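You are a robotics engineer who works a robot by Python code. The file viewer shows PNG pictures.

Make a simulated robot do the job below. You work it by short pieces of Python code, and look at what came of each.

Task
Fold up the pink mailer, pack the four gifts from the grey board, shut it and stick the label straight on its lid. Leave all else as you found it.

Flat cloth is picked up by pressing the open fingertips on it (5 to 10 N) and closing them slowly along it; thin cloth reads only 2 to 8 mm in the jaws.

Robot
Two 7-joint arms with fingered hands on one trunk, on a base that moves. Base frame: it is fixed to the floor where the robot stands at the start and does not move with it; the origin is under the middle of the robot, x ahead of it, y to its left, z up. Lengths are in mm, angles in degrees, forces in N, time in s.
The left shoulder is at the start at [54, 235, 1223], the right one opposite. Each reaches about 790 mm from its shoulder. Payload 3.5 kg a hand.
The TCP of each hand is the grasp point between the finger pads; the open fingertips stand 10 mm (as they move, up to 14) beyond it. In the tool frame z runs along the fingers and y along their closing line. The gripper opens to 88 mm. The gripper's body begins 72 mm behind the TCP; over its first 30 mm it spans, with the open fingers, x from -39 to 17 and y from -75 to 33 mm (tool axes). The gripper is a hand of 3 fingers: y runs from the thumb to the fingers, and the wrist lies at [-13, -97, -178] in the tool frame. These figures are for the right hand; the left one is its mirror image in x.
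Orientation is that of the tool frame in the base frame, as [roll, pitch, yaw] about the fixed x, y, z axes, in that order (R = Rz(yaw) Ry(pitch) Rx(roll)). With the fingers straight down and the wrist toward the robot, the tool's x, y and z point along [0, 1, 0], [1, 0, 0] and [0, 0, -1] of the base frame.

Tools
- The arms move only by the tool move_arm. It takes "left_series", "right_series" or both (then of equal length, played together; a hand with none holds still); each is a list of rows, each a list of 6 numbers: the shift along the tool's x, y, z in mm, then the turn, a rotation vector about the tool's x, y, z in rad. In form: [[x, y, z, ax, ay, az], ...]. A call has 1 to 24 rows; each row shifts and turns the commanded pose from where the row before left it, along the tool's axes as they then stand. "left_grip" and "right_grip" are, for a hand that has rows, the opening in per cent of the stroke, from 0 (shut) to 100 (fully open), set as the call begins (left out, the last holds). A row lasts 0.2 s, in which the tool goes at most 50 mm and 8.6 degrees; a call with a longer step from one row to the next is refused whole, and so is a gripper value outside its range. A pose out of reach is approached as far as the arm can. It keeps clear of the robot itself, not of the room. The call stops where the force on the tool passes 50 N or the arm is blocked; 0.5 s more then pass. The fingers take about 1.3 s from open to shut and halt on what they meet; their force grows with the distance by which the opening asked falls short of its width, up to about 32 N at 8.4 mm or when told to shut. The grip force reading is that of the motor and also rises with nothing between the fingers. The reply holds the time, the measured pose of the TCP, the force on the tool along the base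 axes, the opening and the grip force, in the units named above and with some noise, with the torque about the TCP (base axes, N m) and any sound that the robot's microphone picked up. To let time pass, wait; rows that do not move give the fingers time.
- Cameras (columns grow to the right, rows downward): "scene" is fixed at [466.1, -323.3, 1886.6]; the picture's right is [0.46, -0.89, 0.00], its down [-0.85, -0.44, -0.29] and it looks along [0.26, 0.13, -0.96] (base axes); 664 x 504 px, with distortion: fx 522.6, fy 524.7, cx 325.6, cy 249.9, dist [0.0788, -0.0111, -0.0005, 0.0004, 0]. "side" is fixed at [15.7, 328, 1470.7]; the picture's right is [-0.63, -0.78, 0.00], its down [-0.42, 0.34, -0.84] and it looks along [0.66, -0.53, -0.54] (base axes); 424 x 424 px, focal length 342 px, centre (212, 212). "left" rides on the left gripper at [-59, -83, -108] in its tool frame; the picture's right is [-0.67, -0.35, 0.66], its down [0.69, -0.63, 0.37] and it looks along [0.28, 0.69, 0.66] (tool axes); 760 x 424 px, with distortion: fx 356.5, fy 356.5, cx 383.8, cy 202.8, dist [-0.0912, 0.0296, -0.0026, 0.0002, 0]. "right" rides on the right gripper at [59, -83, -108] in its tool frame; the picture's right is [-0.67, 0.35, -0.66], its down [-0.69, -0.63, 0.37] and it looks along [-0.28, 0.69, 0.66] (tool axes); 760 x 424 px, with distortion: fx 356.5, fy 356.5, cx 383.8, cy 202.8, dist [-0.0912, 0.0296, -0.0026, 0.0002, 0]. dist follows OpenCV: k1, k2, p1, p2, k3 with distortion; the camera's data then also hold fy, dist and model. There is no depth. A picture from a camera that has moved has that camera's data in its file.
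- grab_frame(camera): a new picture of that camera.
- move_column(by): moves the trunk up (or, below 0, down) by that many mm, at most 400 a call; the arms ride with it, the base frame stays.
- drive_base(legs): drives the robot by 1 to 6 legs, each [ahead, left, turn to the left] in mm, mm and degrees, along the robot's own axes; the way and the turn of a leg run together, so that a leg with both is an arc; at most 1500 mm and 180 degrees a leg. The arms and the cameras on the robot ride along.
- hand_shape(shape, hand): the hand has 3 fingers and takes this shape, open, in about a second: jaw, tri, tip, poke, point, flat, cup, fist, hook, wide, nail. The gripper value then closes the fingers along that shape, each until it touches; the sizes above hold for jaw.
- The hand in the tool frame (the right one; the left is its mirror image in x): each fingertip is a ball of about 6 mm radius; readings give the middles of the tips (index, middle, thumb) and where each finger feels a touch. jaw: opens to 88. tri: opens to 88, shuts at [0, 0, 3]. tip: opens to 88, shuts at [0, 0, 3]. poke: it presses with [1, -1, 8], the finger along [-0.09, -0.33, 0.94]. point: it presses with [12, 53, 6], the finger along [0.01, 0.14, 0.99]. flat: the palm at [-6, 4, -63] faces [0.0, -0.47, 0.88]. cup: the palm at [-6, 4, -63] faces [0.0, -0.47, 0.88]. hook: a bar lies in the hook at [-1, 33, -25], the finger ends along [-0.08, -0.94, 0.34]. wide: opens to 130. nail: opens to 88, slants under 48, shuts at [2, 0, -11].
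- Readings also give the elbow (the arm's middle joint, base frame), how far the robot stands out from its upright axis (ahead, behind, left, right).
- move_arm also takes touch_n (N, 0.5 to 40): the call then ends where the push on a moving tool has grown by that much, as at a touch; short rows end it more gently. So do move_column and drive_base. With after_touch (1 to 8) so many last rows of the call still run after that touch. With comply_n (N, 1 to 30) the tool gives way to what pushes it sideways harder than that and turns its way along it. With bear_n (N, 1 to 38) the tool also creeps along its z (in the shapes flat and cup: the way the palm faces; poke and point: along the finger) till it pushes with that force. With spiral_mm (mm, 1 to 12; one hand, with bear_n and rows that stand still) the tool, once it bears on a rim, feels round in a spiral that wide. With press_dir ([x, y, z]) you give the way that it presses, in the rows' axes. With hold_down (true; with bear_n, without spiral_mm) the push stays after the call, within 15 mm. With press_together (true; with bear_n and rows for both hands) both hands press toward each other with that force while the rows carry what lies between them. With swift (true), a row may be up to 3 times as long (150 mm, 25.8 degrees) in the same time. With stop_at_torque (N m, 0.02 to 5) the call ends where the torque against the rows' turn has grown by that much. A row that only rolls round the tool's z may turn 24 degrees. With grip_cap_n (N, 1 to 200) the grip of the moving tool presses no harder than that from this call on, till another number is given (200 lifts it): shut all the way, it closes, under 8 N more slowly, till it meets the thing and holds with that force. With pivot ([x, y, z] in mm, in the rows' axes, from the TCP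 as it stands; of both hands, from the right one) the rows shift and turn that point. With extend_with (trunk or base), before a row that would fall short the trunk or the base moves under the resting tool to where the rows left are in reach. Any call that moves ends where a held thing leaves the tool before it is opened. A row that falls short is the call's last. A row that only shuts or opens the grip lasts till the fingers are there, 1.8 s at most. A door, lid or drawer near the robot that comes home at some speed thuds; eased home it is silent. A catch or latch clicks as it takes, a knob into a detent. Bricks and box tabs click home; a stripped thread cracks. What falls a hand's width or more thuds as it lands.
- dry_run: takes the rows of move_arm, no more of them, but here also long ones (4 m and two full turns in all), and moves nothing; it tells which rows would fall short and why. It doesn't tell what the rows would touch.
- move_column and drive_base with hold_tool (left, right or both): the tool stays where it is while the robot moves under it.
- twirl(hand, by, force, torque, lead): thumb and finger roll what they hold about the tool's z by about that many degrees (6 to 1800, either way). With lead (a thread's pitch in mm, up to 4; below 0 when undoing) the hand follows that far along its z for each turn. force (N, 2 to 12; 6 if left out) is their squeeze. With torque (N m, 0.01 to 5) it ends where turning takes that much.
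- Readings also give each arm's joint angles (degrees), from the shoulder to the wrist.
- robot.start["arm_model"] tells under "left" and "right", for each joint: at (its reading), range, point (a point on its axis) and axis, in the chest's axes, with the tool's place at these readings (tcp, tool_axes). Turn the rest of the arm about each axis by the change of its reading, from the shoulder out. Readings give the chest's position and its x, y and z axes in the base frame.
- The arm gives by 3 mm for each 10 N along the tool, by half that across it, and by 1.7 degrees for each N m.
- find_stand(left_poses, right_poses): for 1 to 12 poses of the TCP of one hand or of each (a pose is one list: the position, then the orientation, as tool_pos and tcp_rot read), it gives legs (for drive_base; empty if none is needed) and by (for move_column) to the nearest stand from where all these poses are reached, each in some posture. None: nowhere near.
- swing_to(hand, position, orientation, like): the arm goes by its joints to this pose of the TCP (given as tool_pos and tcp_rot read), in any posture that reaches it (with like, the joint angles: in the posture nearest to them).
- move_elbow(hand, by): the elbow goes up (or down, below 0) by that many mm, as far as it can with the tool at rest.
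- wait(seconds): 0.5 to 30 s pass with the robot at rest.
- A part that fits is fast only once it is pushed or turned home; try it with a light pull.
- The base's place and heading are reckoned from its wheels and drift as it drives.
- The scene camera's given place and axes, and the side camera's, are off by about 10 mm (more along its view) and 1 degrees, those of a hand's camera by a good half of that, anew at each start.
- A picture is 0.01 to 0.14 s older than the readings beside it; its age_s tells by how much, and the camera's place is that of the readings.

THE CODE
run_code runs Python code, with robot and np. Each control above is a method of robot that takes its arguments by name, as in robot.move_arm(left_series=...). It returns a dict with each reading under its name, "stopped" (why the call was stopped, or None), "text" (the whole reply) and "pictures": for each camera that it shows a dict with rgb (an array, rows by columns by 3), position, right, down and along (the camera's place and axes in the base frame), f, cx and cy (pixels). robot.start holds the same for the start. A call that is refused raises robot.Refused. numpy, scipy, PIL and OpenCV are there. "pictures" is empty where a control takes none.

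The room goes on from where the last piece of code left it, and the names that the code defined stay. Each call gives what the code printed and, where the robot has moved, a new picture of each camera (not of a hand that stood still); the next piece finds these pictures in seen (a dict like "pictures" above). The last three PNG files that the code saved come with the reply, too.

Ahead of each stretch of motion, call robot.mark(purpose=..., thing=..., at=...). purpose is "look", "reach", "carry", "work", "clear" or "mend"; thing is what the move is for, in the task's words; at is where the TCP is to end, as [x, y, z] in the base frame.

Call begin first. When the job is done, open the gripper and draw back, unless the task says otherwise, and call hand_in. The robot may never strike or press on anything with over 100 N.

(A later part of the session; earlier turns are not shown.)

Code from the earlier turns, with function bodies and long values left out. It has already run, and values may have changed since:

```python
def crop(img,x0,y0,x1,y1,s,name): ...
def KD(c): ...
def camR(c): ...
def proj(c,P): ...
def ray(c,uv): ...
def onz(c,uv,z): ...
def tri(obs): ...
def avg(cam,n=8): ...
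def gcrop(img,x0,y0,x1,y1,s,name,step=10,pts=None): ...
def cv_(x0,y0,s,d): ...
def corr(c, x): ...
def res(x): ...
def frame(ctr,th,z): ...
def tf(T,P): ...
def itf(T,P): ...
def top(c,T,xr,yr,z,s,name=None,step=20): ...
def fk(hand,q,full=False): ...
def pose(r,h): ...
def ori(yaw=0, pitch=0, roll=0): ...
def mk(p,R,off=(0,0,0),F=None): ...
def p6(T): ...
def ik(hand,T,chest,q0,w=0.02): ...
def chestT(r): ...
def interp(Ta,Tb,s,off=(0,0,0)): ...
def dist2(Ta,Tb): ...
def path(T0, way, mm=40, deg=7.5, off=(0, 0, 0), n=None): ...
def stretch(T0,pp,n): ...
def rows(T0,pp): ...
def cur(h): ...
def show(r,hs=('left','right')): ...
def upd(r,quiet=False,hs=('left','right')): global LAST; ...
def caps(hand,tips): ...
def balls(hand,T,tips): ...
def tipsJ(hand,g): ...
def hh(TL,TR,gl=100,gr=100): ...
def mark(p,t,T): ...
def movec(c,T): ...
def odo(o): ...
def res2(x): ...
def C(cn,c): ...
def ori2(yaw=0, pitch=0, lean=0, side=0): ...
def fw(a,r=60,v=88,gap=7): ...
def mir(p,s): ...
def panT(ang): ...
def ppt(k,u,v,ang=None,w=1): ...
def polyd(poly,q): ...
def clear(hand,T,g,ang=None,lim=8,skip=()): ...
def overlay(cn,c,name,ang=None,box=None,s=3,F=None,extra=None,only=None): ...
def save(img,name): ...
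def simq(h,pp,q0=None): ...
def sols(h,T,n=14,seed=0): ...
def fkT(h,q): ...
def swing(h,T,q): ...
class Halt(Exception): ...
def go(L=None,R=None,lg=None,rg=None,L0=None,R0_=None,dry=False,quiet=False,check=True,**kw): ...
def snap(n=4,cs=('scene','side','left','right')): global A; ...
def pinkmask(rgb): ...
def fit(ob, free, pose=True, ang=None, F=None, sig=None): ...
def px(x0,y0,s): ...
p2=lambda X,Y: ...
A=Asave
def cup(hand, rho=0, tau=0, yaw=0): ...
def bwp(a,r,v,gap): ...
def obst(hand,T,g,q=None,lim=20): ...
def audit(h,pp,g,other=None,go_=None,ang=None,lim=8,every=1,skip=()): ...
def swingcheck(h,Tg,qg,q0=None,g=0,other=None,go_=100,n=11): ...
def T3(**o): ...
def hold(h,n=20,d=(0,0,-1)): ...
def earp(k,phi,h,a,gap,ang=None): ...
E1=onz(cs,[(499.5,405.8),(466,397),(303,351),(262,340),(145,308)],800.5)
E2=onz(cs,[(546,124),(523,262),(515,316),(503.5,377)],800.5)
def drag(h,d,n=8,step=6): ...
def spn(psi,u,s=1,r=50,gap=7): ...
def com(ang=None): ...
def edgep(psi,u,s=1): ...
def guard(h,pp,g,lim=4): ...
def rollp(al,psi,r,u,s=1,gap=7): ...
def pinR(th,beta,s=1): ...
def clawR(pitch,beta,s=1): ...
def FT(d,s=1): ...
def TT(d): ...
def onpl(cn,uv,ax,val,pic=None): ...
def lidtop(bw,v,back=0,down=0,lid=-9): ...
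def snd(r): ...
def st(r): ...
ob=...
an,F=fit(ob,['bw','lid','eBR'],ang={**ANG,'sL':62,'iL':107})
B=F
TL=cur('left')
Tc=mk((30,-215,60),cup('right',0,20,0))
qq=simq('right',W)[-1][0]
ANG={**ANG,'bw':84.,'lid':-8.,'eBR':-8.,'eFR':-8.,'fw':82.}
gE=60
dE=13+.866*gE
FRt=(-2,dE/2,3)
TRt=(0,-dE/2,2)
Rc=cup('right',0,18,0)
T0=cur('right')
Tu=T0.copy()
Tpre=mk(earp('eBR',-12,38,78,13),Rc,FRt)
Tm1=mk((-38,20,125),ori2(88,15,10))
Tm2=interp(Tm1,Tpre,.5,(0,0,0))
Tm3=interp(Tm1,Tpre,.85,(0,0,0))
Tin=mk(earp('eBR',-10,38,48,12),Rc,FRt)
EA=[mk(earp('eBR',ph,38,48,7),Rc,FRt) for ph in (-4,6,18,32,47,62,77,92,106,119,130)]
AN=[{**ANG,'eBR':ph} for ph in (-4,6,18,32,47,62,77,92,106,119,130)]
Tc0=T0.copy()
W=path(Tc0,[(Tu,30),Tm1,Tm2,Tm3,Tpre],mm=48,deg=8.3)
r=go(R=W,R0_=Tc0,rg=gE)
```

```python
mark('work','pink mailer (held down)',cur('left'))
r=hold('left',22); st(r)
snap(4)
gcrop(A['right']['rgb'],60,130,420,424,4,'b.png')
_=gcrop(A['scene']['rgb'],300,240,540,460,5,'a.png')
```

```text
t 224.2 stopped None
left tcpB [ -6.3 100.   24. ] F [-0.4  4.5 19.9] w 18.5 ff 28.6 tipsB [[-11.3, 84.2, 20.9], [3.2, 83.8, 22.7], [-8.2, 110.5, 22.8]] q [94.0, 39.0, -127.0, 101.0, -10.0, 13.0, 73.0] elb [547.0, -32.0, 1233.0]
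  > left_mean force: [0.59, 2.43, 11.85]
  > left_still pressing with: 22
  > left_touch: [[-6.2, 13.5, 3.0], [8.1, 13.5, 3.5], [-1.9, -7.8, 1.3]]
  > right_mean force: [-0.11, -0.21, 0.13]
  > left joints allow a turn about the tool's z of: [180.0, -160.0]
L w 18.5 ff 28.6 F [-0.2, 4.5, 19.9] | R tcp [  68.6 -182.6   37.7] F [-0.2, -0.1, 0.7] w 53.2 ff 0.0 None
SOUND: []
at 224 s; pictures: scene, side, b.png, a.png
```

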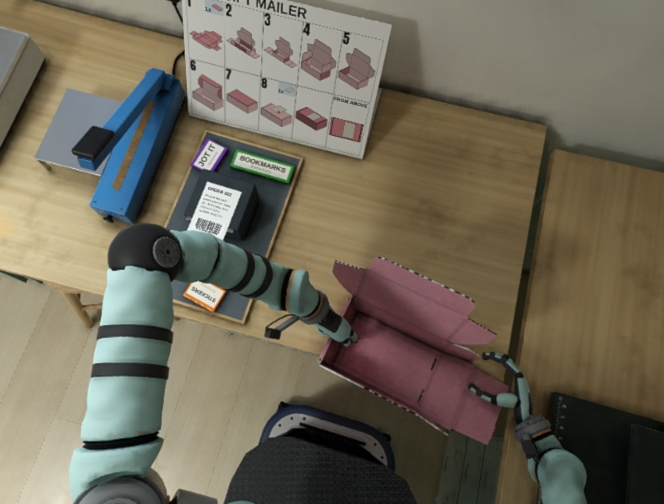

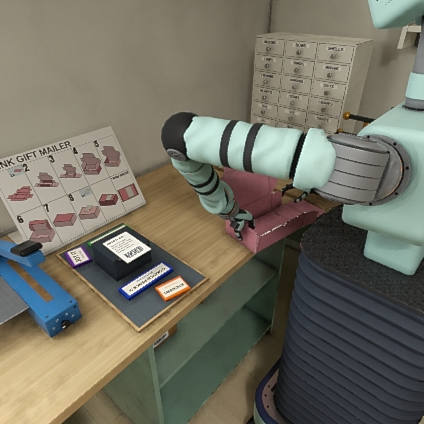

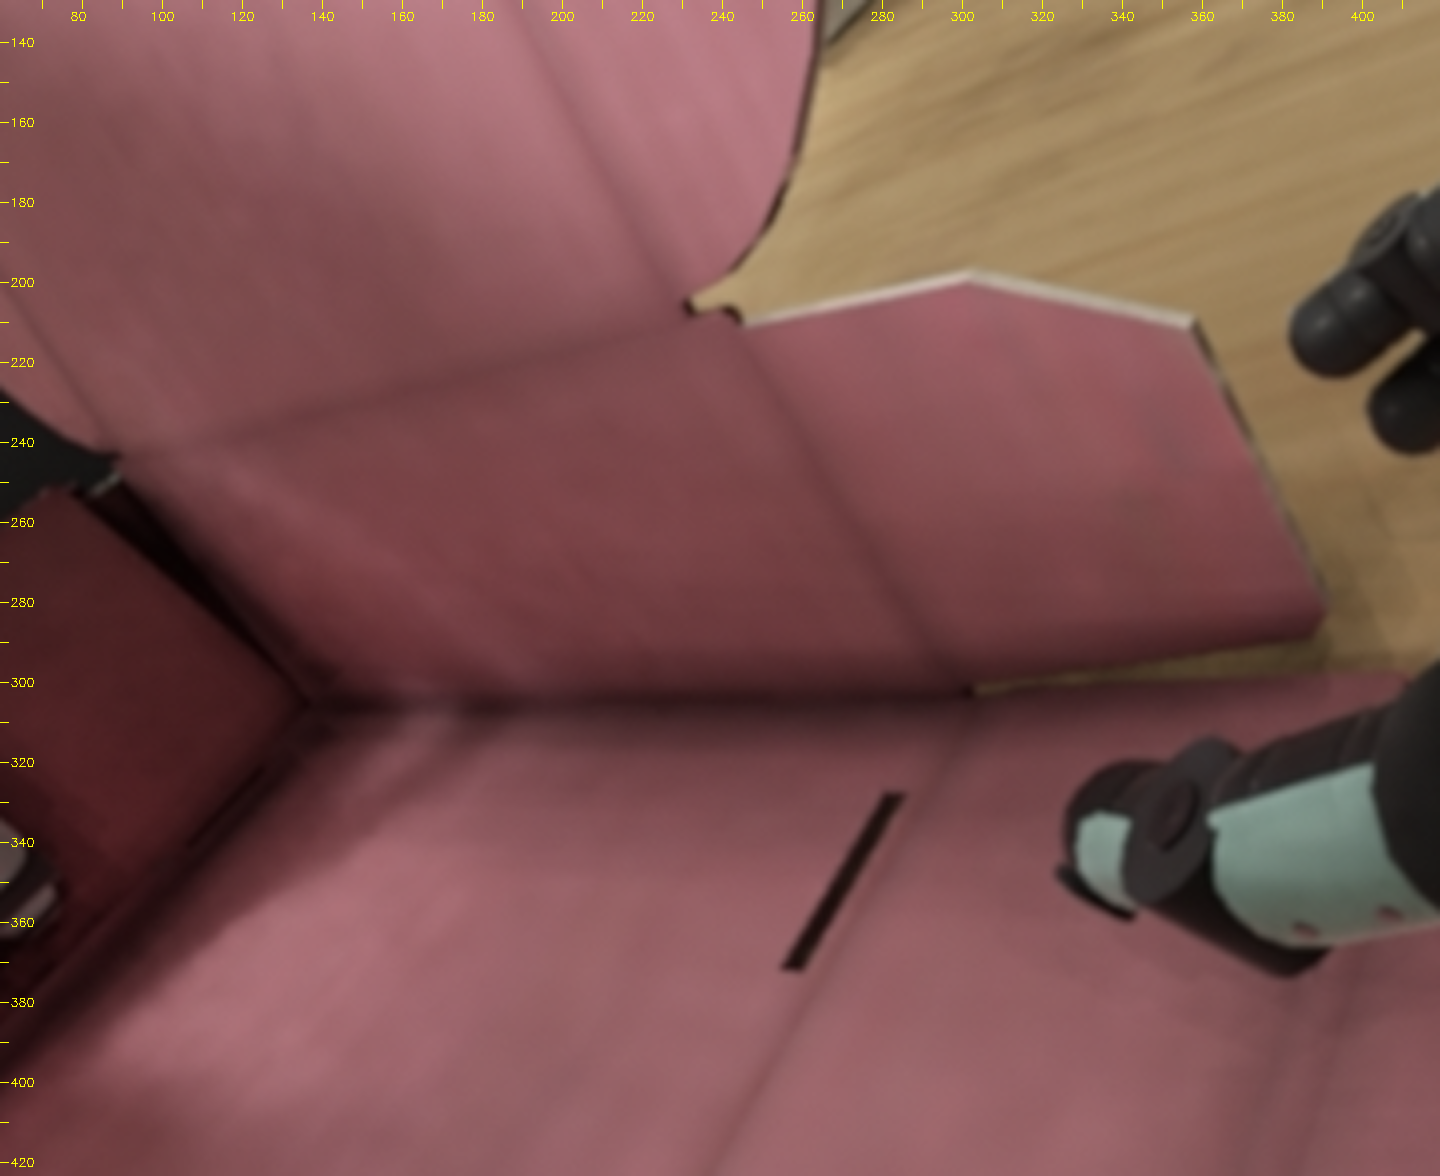

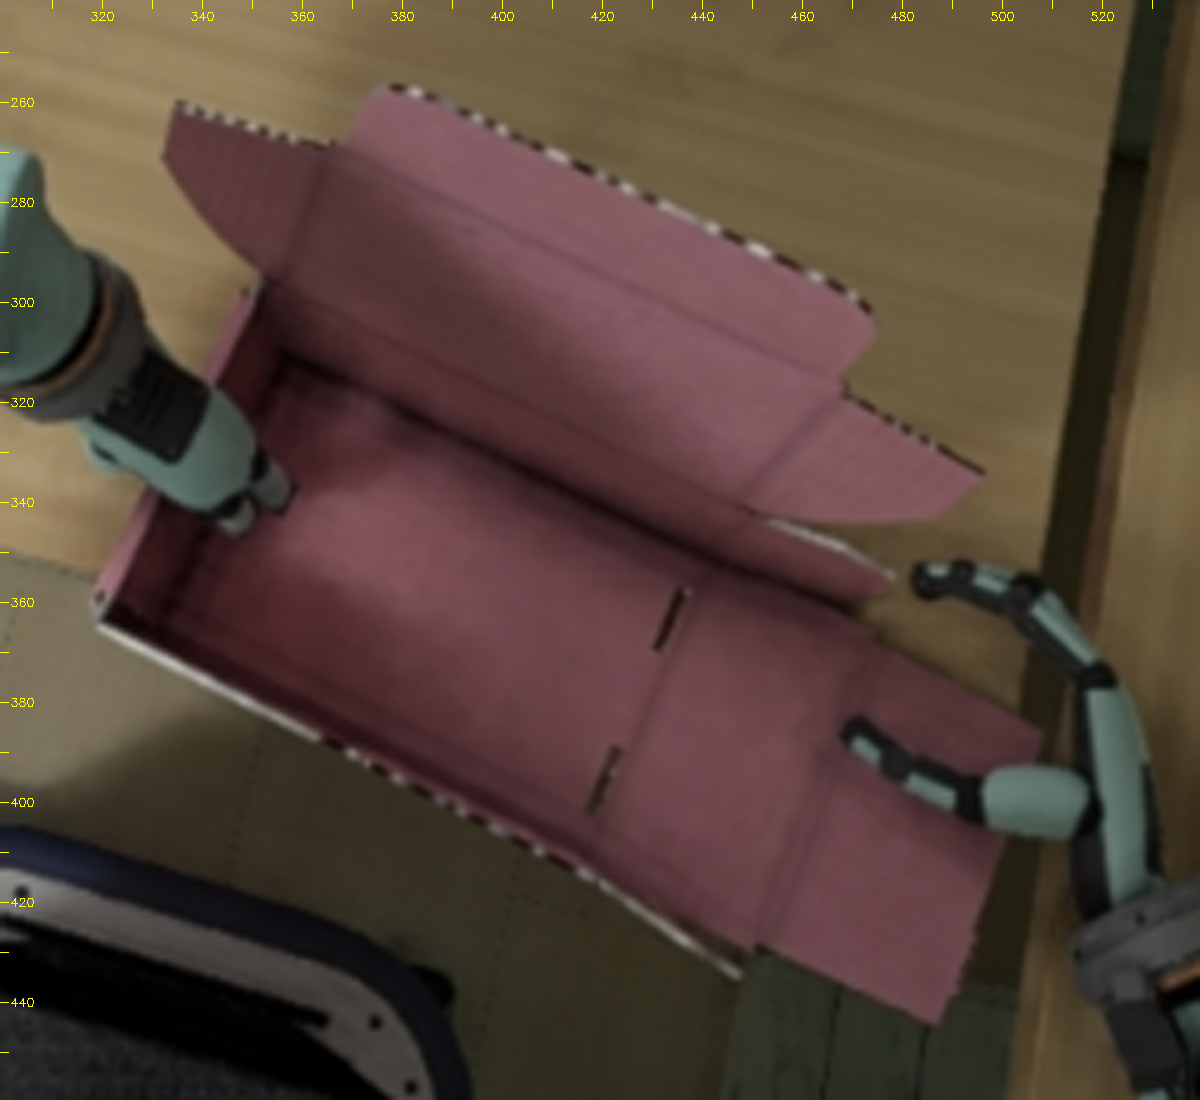

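```python
qr=px(60,130,4); ps_=px(300,240,5)
ob=[('scene','iR',(60.5,-251),ps_(1044,735)),('scene','iR',(-60.5,-251),ps_(937,1024)),('scene','oR',(67,-177),ps_(875,632)),('scene','floor',(49,-101.5,2),ps_(683,589)),('scene','floor',(21,-101.5,2),ps_(657,650)),('scene','floor',(-21,-101.5,2),ps_(617,748)),('scene','floor',(-49,-101.5,2),ps_(591,812)),
('scene','wL',(236,157),ps_(178,102)),('scene','wR',(236,-157),ps_(986,472)),('scene','eBR',(117.5,-167),ps_(894,575)),('scene','eFR',(-117.5,-167),ps_(741,976)),('scene','fw',(-135.3,105),ps_(98,624)),
('right','floor',(49,-101.5,2),qr(895,794)),('right','floor',(21,-101.5,2),qr(791,969)),('right','bw',(135.5,-105),qr(728,308)),('right','bw',(135.5,105),qr(120,455)),('right','eBR',(117.5,-167),qr(1194,320)),('right','floor',(66.5,-107,2),qr(970,693))]
an,F=fit(ob,['bw','lid','eBR','eFR','fw','wR'])
B=F; ANG=an
# ear outline in its own plane
Tb=B@panT(ANG)['eBR']; c=C('right',A['right'])
for p in [(745,320),(970,275),(1194,320),(1330,605),(1315,635),(975,685)]:
    d=ray(c,qr(*p))[0]; o=c['position']; n=Tb[:3,2]; t=((tf(Tb,[0,0,1])-o)@n)/(d@n); print(np.round(itf(Tb,o+d*t),1))
print(np.round(itf(B,cur('right')[:3,3]),1),np.round(itf(B,cur('left')[:3,3]),1))
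```

```text
shift [ 5.5 -0.9  2.7] {'bw': np.float64(81.9), 'lid': np.float64(-1.9), 'eBR': np.float64(-9.6), 'eFR': np.float64(-7.2), 'fw': np.float64(79.6), 'wR': np.float64(-7.8)} res [[0.3, -0.9], [0.2, -0.3], [0.3, -0.6], [0.6, -1.2], [0.5, -0.7], [0.4, -1.0], [0.1, -0.6], [-0.1, 0.0], [1.0, 0.1], [1.4, -1.6], [0.0, 0.0], [-0.8, -0.3], [-0.4, 0.9], [-0.9, 1.6], [0.2, 1.6], [1.2, 0.7], [-0.3, 1.2], [0.9, 1.3]]
[ 134.8 -106.8    1. ]
[ 131.8 -142.2    1. ]
[ 118.3 -167.6    1. ]
[  74.3 -167.6    1. ]
[  69.9 -163.7    1. ]
[  70.6 -108.1    1. ]
[  54.6 -184.5   37.7] [ -7.2 101.3  24. ]
at 224 s; pictures: none, as the robot has not moved
```

```python
Tin=mk(earp('eBR',-10,38,49,12),Rc,FRt)
Ti0=mk(earp('eBR',-11,38,66,13),Rc,FRt)
PH=(-4,5,16,30,45,61,77,92,106,119,130)
EA=[mk(earp('eBR',ph,38,48,7),cup('right',0,18,-7*min(1,max(0,(ph-60)/60))),FRt) for ph in PH]
W=[Ti0,Tin]+EA
for T,ph in zip(W,(-10,-10)+PH): print(np.round(itf(B,T[:3,3])),clear('right',T,gE,{**ANG,'eBR':ph}))
mark('work','right back ear of the pink mailer',W[-1])
r=go(R=W); st(r)
snap(3)
overlay('scene',A['scene'],'a.png',ang={**ANG,'eBR':130},box=(300,240,540,460),s=5)
_=overlay('right',A['right'],'b.png',ang={**ANG,'eBR':130},s=2)
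```

```text
[  65. -169.   38.] [('eBR', 'idxD', 7.2)]
[  60. -153.   38.] [('eBR', 'idxD', 5.0)]
[  51. -155.   40.] [('eBR', 'idxD', -0.3)]
[  43. -156.   41.] [('eBR', 'idxD', -0.6)]
[  34. -156.   42.] [('eBR', 'idxD', -1.0)]
[  22. -153.   44.] [('eBR', 'idxD', -1.4)]
[  11. -147.   45.] [('eBR', 'idxD', -1.7)]
[   2. -138.   47.] [('eBR', 'idxD', -1.8)]
[  -5. -127.   48.] [('eBR', 'idxD', -1.8)]
[  -8. -116.   48.] [('eBR', 'idxD', -1.6)]
[  -8. -105.   48.] [('eBR', 'idxD', -1.3)]
[ -6. -95.  48.] [('eBR', 'idxD', -0.8)]
[ -2. -86.  47.] [('eBR', 'idxD', -0.4)]
t 227.8 stopped None
right tcpB [  0.6 -85.9  47.1] F [ 0.1 -1.4  0.6] w 52.6 ff 0.0 tipsB [[31.8, -77.4, 50.4], [32.5, -81.6, 37.4], [-33.2, -86.8, 45.8]] q [-4.0, 46.0, -34.0, 111.0, 126.0, -11.0, -12.0] elb [359.0, -848.0, 988.0]
  > left_still pressing with: 22
  > left_touch: [[-5.0, 12.4, 2.8], [8.2, 13.0, 2.6], [-0.8, -6.2, 0.8]]
  > right_touch: [-, [-8.5, 47.9, -3.6], -]
  > right joints allow a turn about the tool's z of: [150.0, -100.0]
L w 19.0 ff 27.9 F [0.5, 2.1, 20.6] | R tcp [  0.6 -85.9  47.1] F [0.1, -1.4, 0.6] w 52.6 ff 0.0 None
SOUND: []
at 228 s; pictures: scene, right, side, a.png, b.png
```

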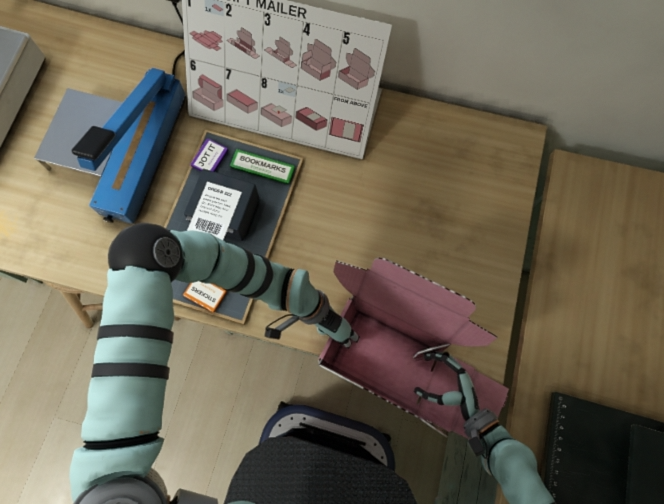

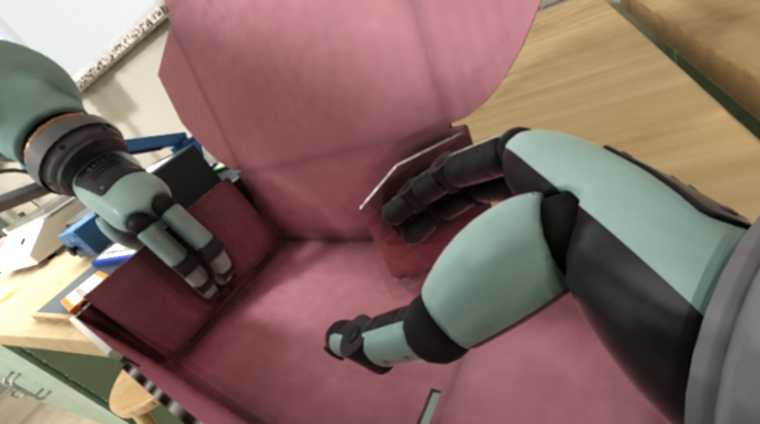

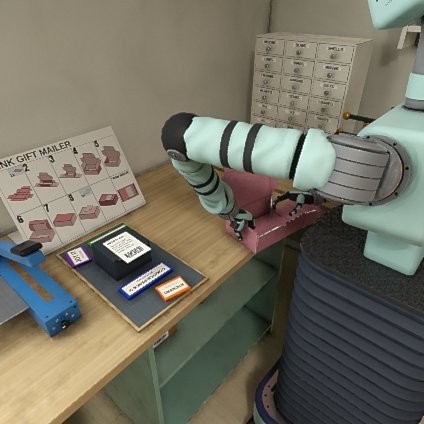

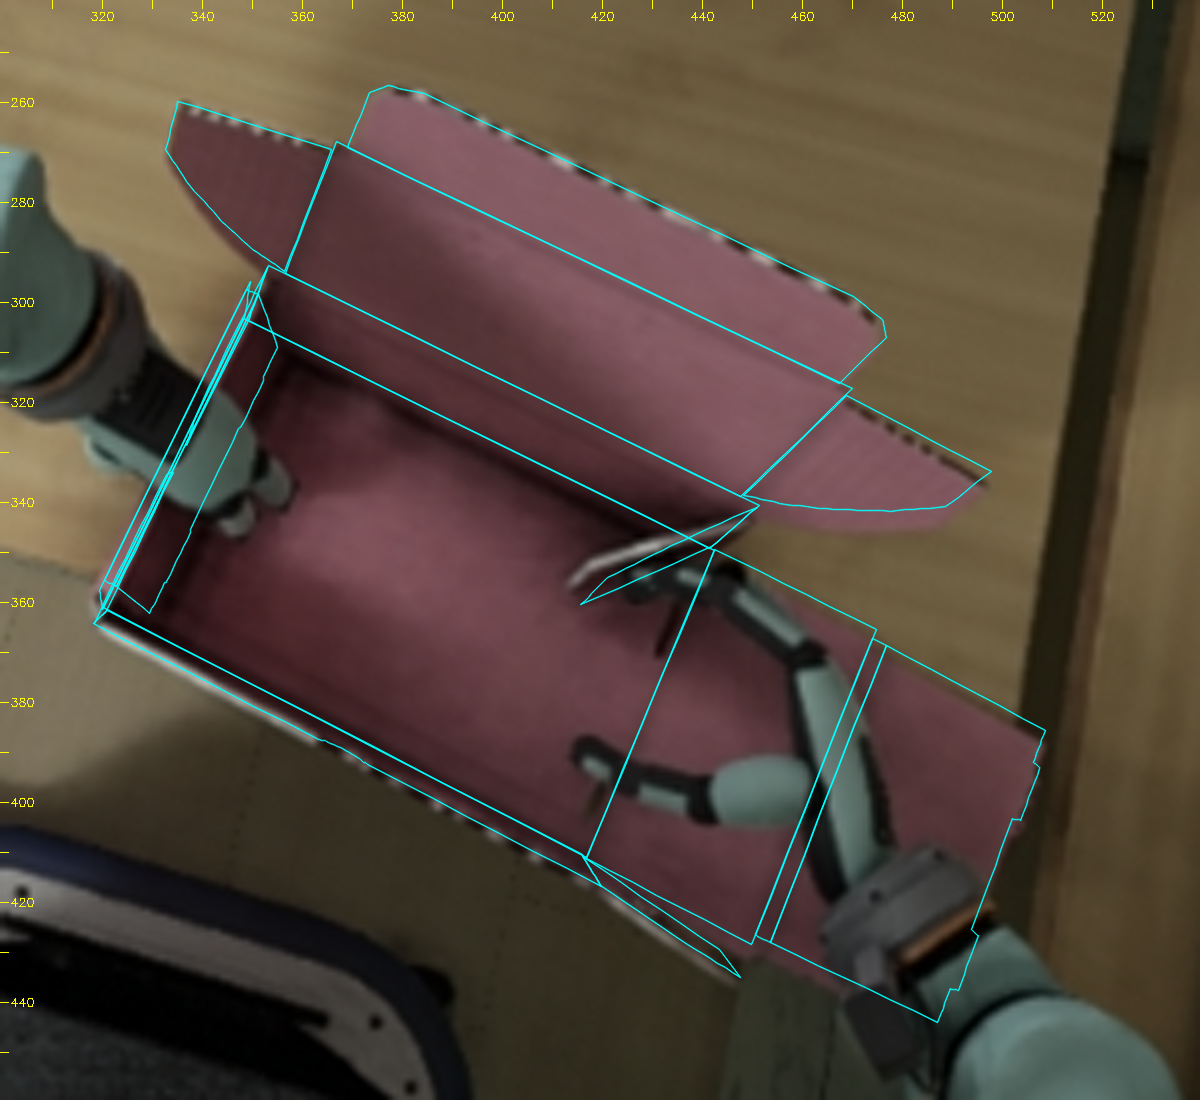

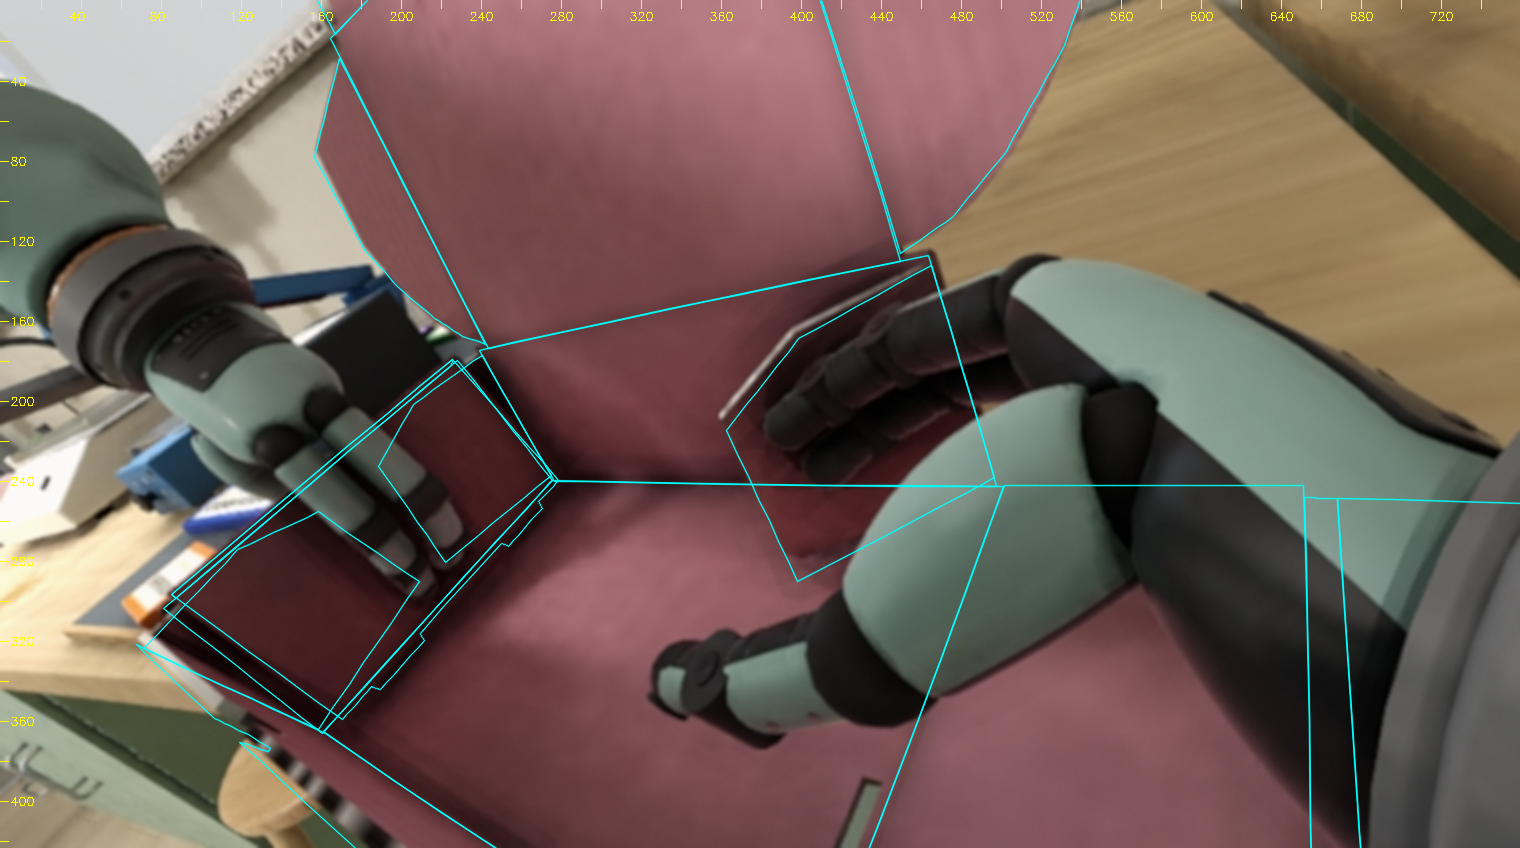

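```python
B=B@frame((-1.5,0),-0.3,0)
ANG={**ANG,'eBR':76.}
RB=[mk((-2,-112,47),cup('right',0,18,-5)),mk((-8,-150,45),cup('right',0,18,-3)),mk((-28,-182,42),cup('right',0,18,-1)),mk(earp('eFR',-10,38,76,13),Rc,TRt),mk(earp('eFR',-9,38,50,12),Rc,TRt)]
PH=(-3,6,17,31,46,62,78,93,107,120,131)
EB=[mk(earp('eFR',ph,38,48,7),Rc,TRt) for ph in PH]
W=RB+EB
for T,ph,q in zip(W,(-8,)*5+PH,simq('right',W)): print(np.round(itf(B,T[:3,3])),clear('right',T,gE,{**ANG,'eFR':ph}),q[0])
mark('work','right front ear of the pink mailer',W[-1])
r=go(R=W); st(r)
snap(3)
an={**ANG,'eBR':125,'eFR':131}
overlay('scene',A['scene'],'a.png',ang=an,box=(300,240,540,460),s=5)
_=overlay('right',A['right'],'b.png',ang=an,s=2)
```

```text
[  -2. -112.   47.] [('eBR', 'midD', -6.9)] [-10, 46, -28, 111, 128, -15, -14]
[  -8. -150.   45.] [] [-17, 45, -20, 111, 133, -22, -16]
[ -28. -182.   42.] [] [-24, 43, -13, 111, 137, -27, -19]
[ -67. -179.   34.] [] [-31, 39, -12, 113, 137, -29, -24]
[ -61. -154.   35.] [('eFR', 'thD', 2.8)] [-28, 39, -17, 115, 133, -23, -23]
[ -51. -154.   37.] [('eFR', 'thD', -2.1)] [-26, 40, -17, 114, 133, -22, -22]
[ -44. -155.   38.] [('eFR', 'thD', -0.5)] [-25, 41, -17, 114, 133, -22, -21]
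[ -35. -155.   40.] [('eFR', 'thD', -0.5)] [-24, 41, -18, 113, 133, -21, -20]
[ -23. -152.   42.] [('eFR', 'thD', -0.5)] [-21, 42, -19, 113, 132, -19, -19]
[ -12. -146.   44.] [('eFR', 'thD', -0.5)] [-19, 43, -21, 113, 131, -17, -18]
[  -3. -137.   46.] [('eFR', 'thD', -0.5)] [-16, 44, -23, 112, 130, -14, -17]
[   4. -125.   47.] [('eFR', 'thD', -0.5), ('eBR', 'idxD', -1.6)] [-13, 45, -26, 112, 129, -11, -16]
[   7. -112.   48.] [('eFR', 'thD', -0.5), ('eBR', 'midD', -6.8)] [-10, 46, -29, 112, 128, -7, -16]
[   7. -101.   48.] [('eFR', 'thD', -0.5), ('eBR', 'midD', -6.4)] [-8, 46, -32, 113, 126, -4, -16]
[  4. -90.  47.] [('eFR', 'thD', -0.5), ('eBR', 'idxP', -5.5)] [-7, 46, -35, 113, 126, -1, -17]
[ -0. -81.  46.] [('eFR', 'thD', -0.5), ('eBR', 'idxP', -8.9)] [-6, 46, -37, 114, 125, 1, -18]
t 231.7 stopped None
right tcpB [ -1.6 -80.5  48.1] F [ 0.6 -0.4 -0.8] w 51.8 ff 0.1 tipsB [[30.4, -75.6, 51.2], [30.5, -80.0, 38.3], [-33.2, -77.6, 46.5]] q [-5.0, 47.0, -38.0, 114.0, 121.0, 3.0, -14.0] elb [356.0, -848.0, 988.0]
  > left_still pressing with: 22
  > left_touch: [[-5.7, 13.3, 2.8], [7.6, 13.2, 2.9], [-0.9, -6.8, 1.1]]
  > right_touch: [[7.8, 35.1, 9.5], -, [3.1, -36.3, 9.3]]
  > right joints allow a turn about the tool's z of: [160.0, -250.0]
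L w 18.9 ff 27.9 F [0.2, 4.1, 22.5] | R tcp [ -1.6 -80.5  48.1] F [0.6, -0.4, -0.8] w 51.8 ff 0.1 None
SOUND: []
at 232 s; pictures: scene, right, side, a.png, b.png
```

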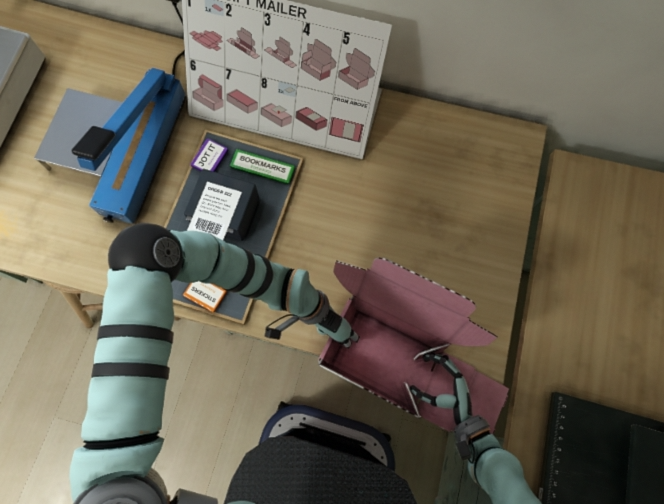

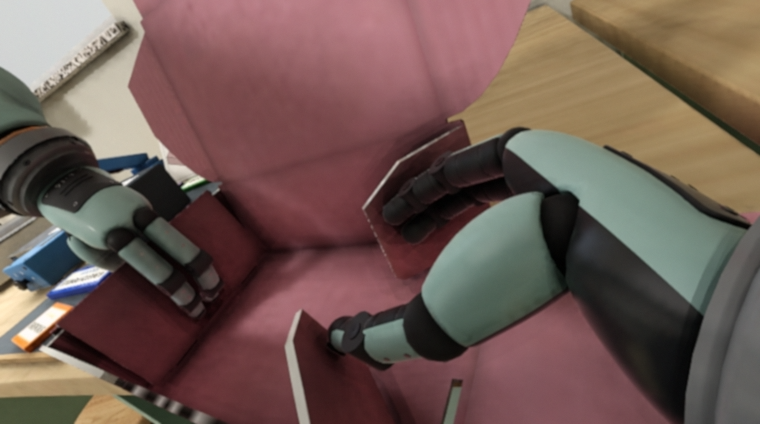

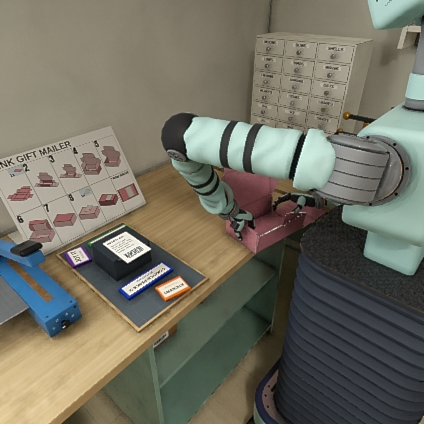

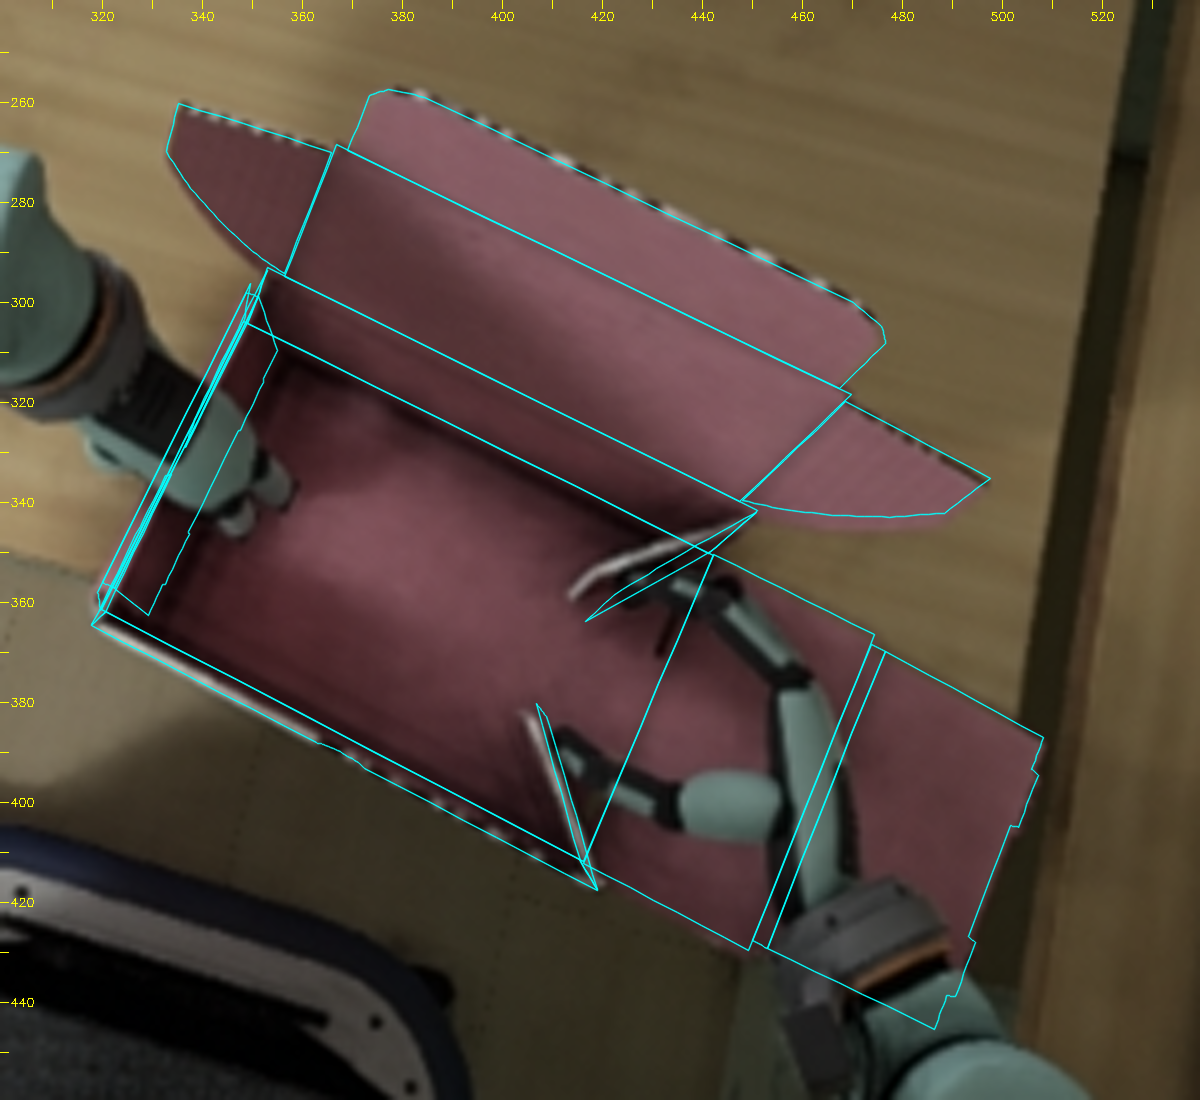

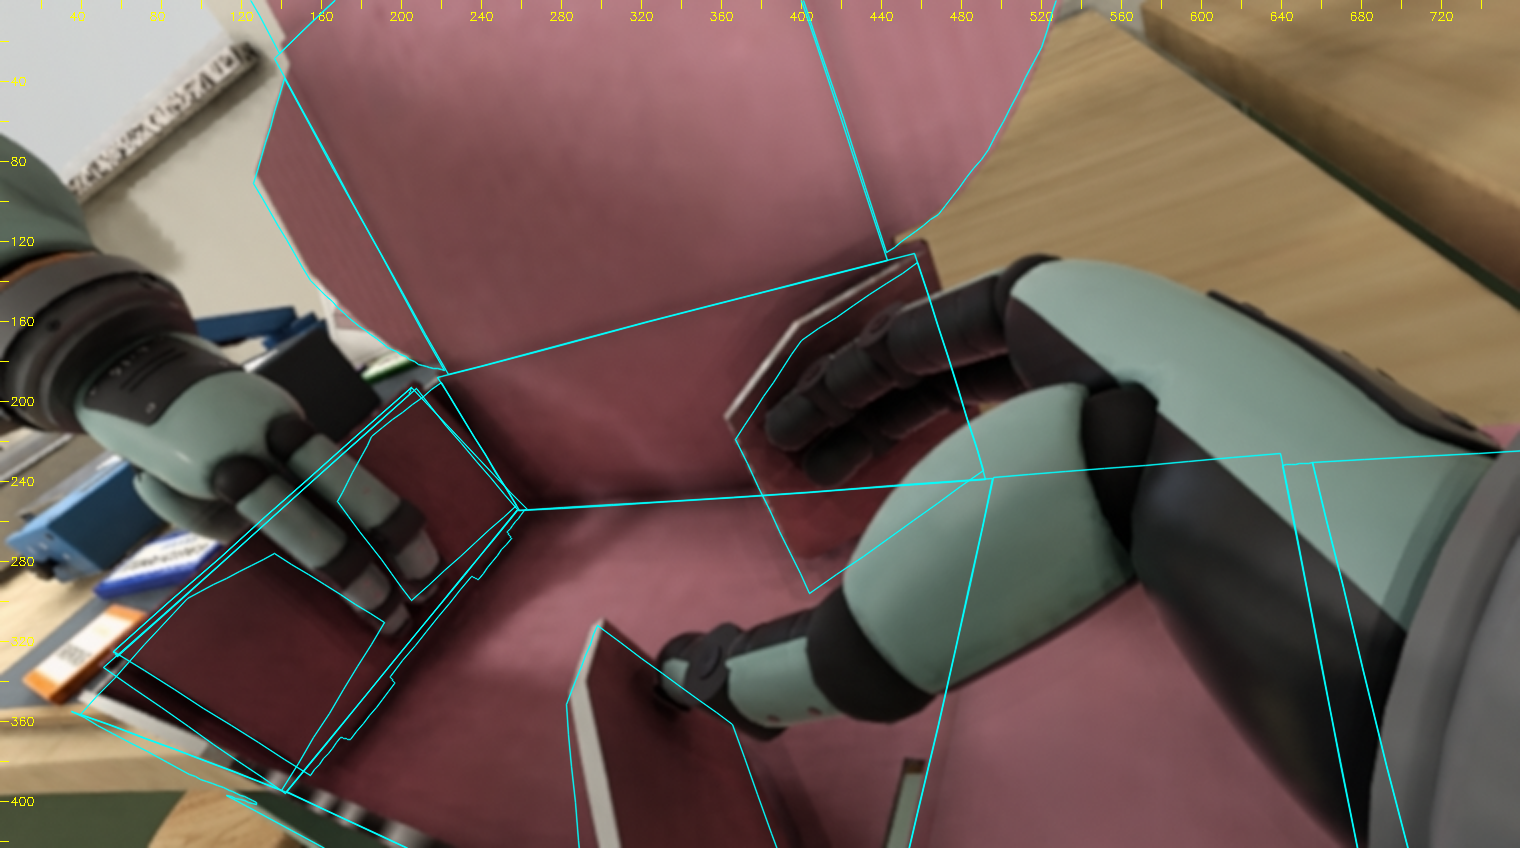

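```python
ANG={**ANG,'eBR':77.,'eFR':75.}
Rt=cup('right',-5,9,0)
Th=mk((-1,-105,86),Rt)
print(np.round(itf(B,tf(Th,tipsJ('right',100))),1))
W=[mk((-1,-108,50),Rc),mk((-1,-135,58),cup('right',-1,16,0)),mk((-1,-142,78),cup('right',-3,13,0)),mk((-1,-128,90),cup('right',-4,10,0)),mk((-1,-112,90),Rt),Th]
for T,q in zip(W,simq('right',W)): print(np.round(itf(B,T[:3,3])),clear('right',T,100),q[0])
r=go(R=W[:1],quiet=True) if 0 else None
mark('reach','right ears of the pink mailer',W[-1])
r=go(R=W,rg=100); st(r)
snap(3)
overlay('scene',A['scene'],'a.png',box=(300,240,540,460),s=5)
_=overlay('right',A['right'],'b.png',s=2)
```

```text
[[  48.2 -100.6   94.7]
 [  49.4 -102.8   81. ]
 [ -50.6 -103.7   81.4]]
[  -1. -108.   50.] [('eFR', 'thD', -7.8), ('eBR', 'idxD', -5.7)] [-11, 46, -30, 114, 124, -6, -14]
[  -1. -135.   58.] [] [-16, 43, -21, 113, 131, -17, -16]
[  -1. -142.   78.] [] [-18, 41, -16, 114, 135, -22, -17]
[  -1. -128.   90.] [] [-18, 38, -17, 115, 136, -23, -18]
[  -1. -112.   90.] [('eFR', 'thD', 7.4)] [-17, 36, -18, 114, 135, -23, -19]
[  -1. -105.   86.] [('eFR', 'thD', 4.7), ('eBR', 'midD', 5.5)] [-16, 35, -19, 113, 134, -22, -19]
t 233.3 stopped None
right tcpB [  -0.  -104.3   84.6] F [-0.3 -0.3  0.3] w 82.1 ff 0.0 tipsB [[48.4, -100.3, 93.9], [50.4, -100.5, 79.9], [-49.9, -103.8, 79.6]] q [-16.0, 34.0, -19.0, 114.0, 132.0, -23.0, -18.0] elb [289.0, -813.0, 961.0]
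  > left_still pressing with: 22
  > left_touch: [[-6.0, 13.0, 2.7], [8.2, 13.2, 3.0], [-0.4, -7.0, 0.4]]
  > right joints allow a turn about the tool's z of: [160.0, -90.0]
L w 18.9 ff 28.0 F [-0.7, 4.0, 21.1] | R tcp [  -0.  -104.3   84.6] F [-0.3, -0.3, 0.3] w 82.1 ff 0.0 None
SOUND: []
at 233 s; pictures: scene, right, side, a.png, b.png
```

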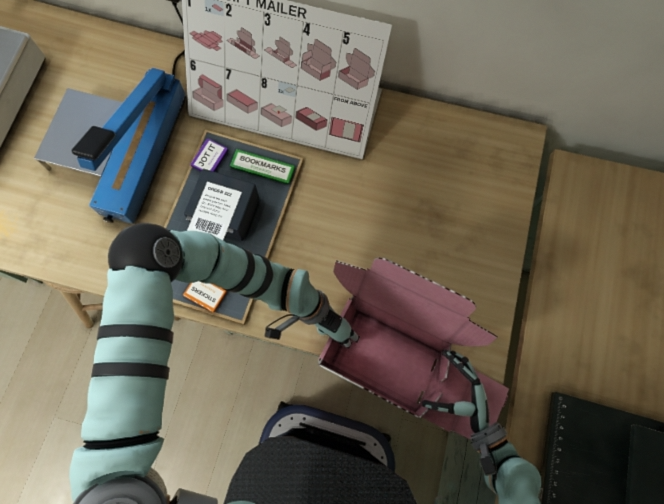

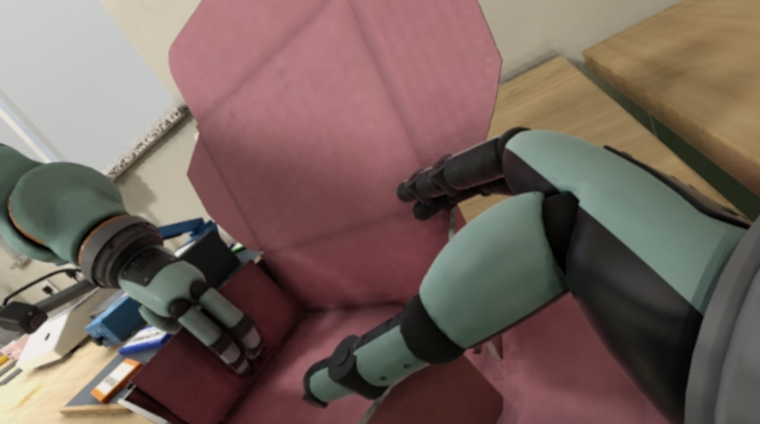

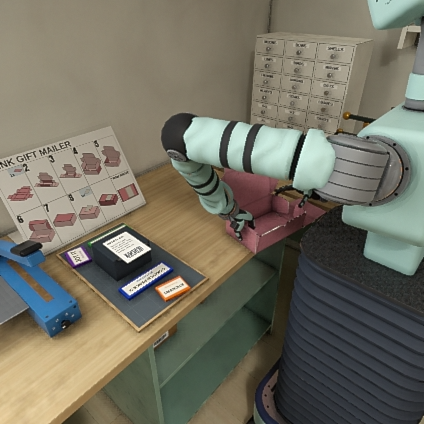

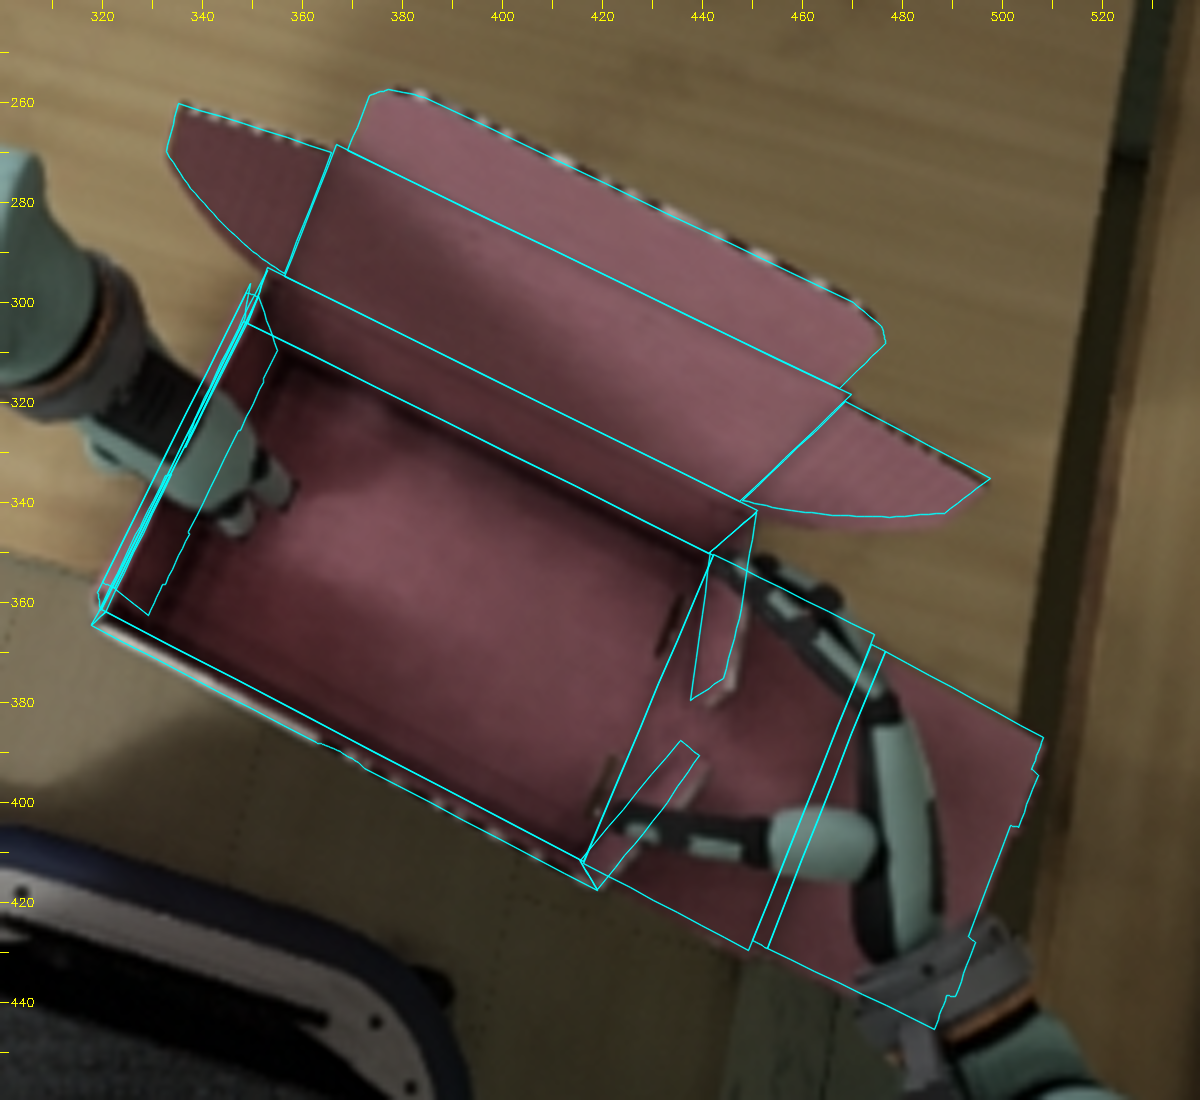

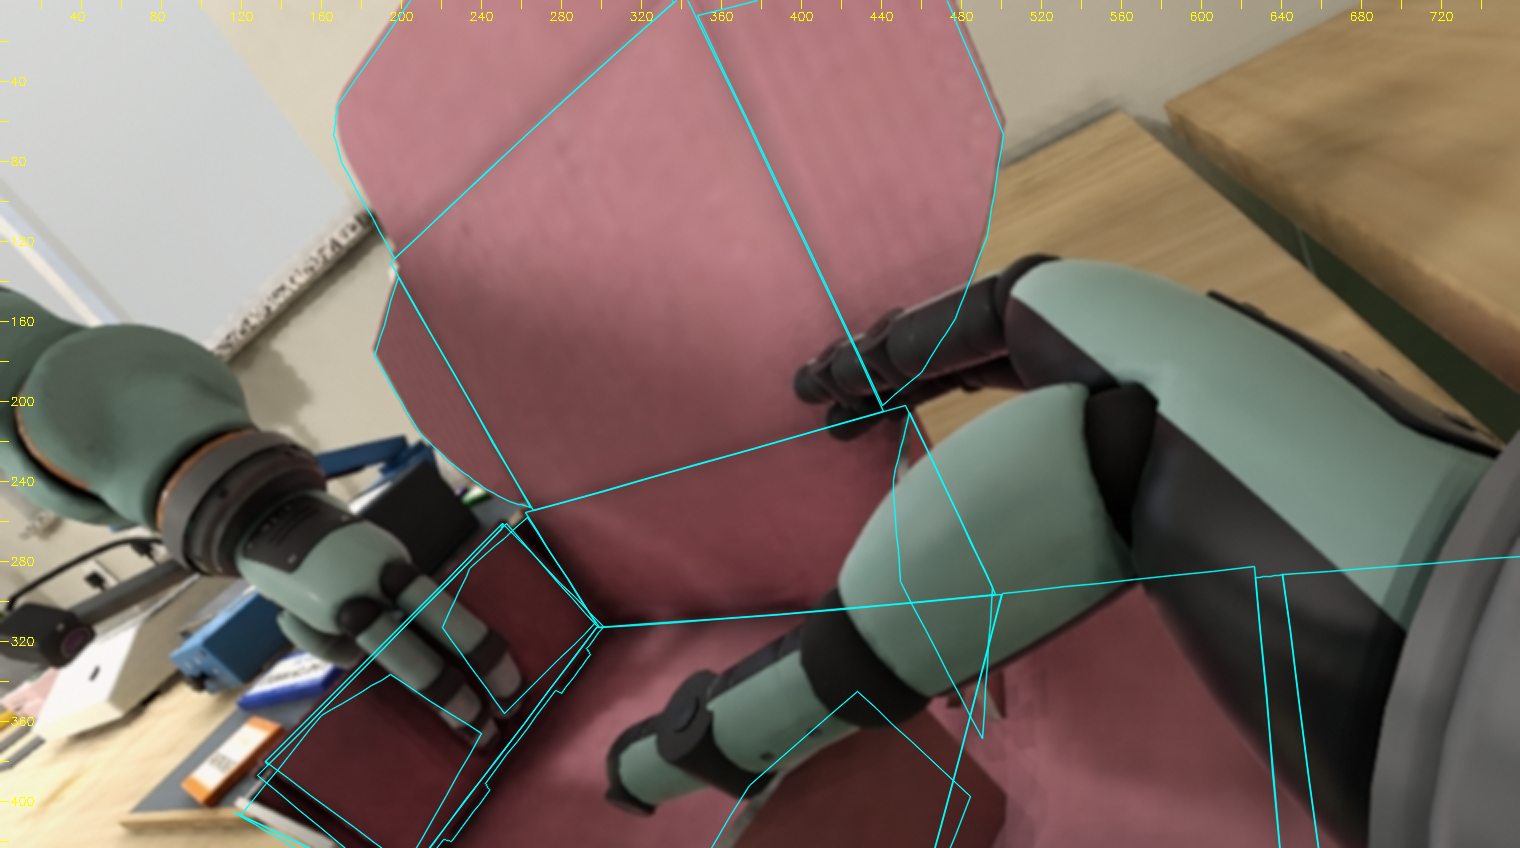

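```python
mark('work','front and back walls of the pink mailer, by the right ears',mk((0,-107,73),Rt))
TL=cur('left'); TL0=TL.copy(); TL0[2,3]-=6.5
r=go(L=[TL]*2,L0=TL0,lg=0,grip_cap_n=3,quiet=True); st(r)
r=go(R=[mk((-0.5,-107,80.5),Rt),mk((-0.5,-107,77),Rt)]); st(r)
r=go(R=[mk((-0.5,-106.5,74.5),Rt),mk((-0.5,-106,72.5),Rt),mk((-0.5,-106,71.5),Rt)],rg=77); st(r)
snap(3)
an={**ANG,'fw':89,'bw':89}
overlay('scene',A['scene'],'a.png',ang=an,box=(300,240,540,460),s=5)
gcrop(A['left']['rgb'],300,0,660,300,4,'c.png')
_=overlay('right',A['right'],'b.png',ang=an,s=2)
```

```text
L w 22.0 ff 4.9 F [-0.2, -0.4, 7.8] | R tcp [   0.8 -105.    85.4] F [-0.1, -0.2, 0.5] w 82.1 ff 0.0 None
SOUND: []
t 235.0 stopped None
right tcpB [   0.  -107.9   77.3] F [-0.8 -0.9  1.7] w 82.1 ff 0.1 tipsB [[48.4, -104.3, 86.7], [50.5, -104.5, 72.7], [-49.7, -107.7, 74.7]] q [-17.0, 33.0, -18.0, 112.0, 132.0, -24.0, -19.0] elb [285.0, -809.0, 959.0]
  > left_touch: [[-4.9, 14.8, 4.0], [9.4, 15.0, 4.1], [0.4, -7.6, 2.2]]
  > right_touch: [-, [-12.1, 51.8, -3.1], [-4.9, -49.1, -8.0]]
  > right joints allow a turn about the tool's z of: [160.0, -80.0]
L w 24.5 ff 2.7 F [0.3, -2.3, 3.8] | R tcp [   0.  -107.9   77.3] F [-0.8, -0.9, 1.7] w 82.1 ff 0.1 None
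SOUND: []
t 236.1 stopped None
right tcpB [  -0.5 -106.2   72.2] F [ 0.7 -0.1  7. ] w 39.7 ff 0.1 tipsB [[26.1, -100.8, 79.1], [34.9, -104.3, 67.4], [-20.7, -103.8, 71.0]] q [-17.0, 32.0, -18.0, 111.0, 133.0, -26.0, -20.0] elb [285.0, -803.0, 957.0]
  > left_touch: [[-5.0, 14.9, 3.3], [9.3, 14.7, 3.7], [-0.1, -7.9, 2.0]]
  > right_touch: [-, [-10.8, 40.6, -3.4], -]
  > right joints allow a turn about the tool's z of: [160.0, -80.0]
L w 24.4 ff 2.6 F [0.7, -1.4, 4.6] | R tcp [  -0.5 -106.2   72.2] F [0.7, -0.1, 7.0] w 39.7 ff 0.1 None
SOUND: []
at 237 s; pictures: scene, right, left, side, a.png, c.png, b.png
```

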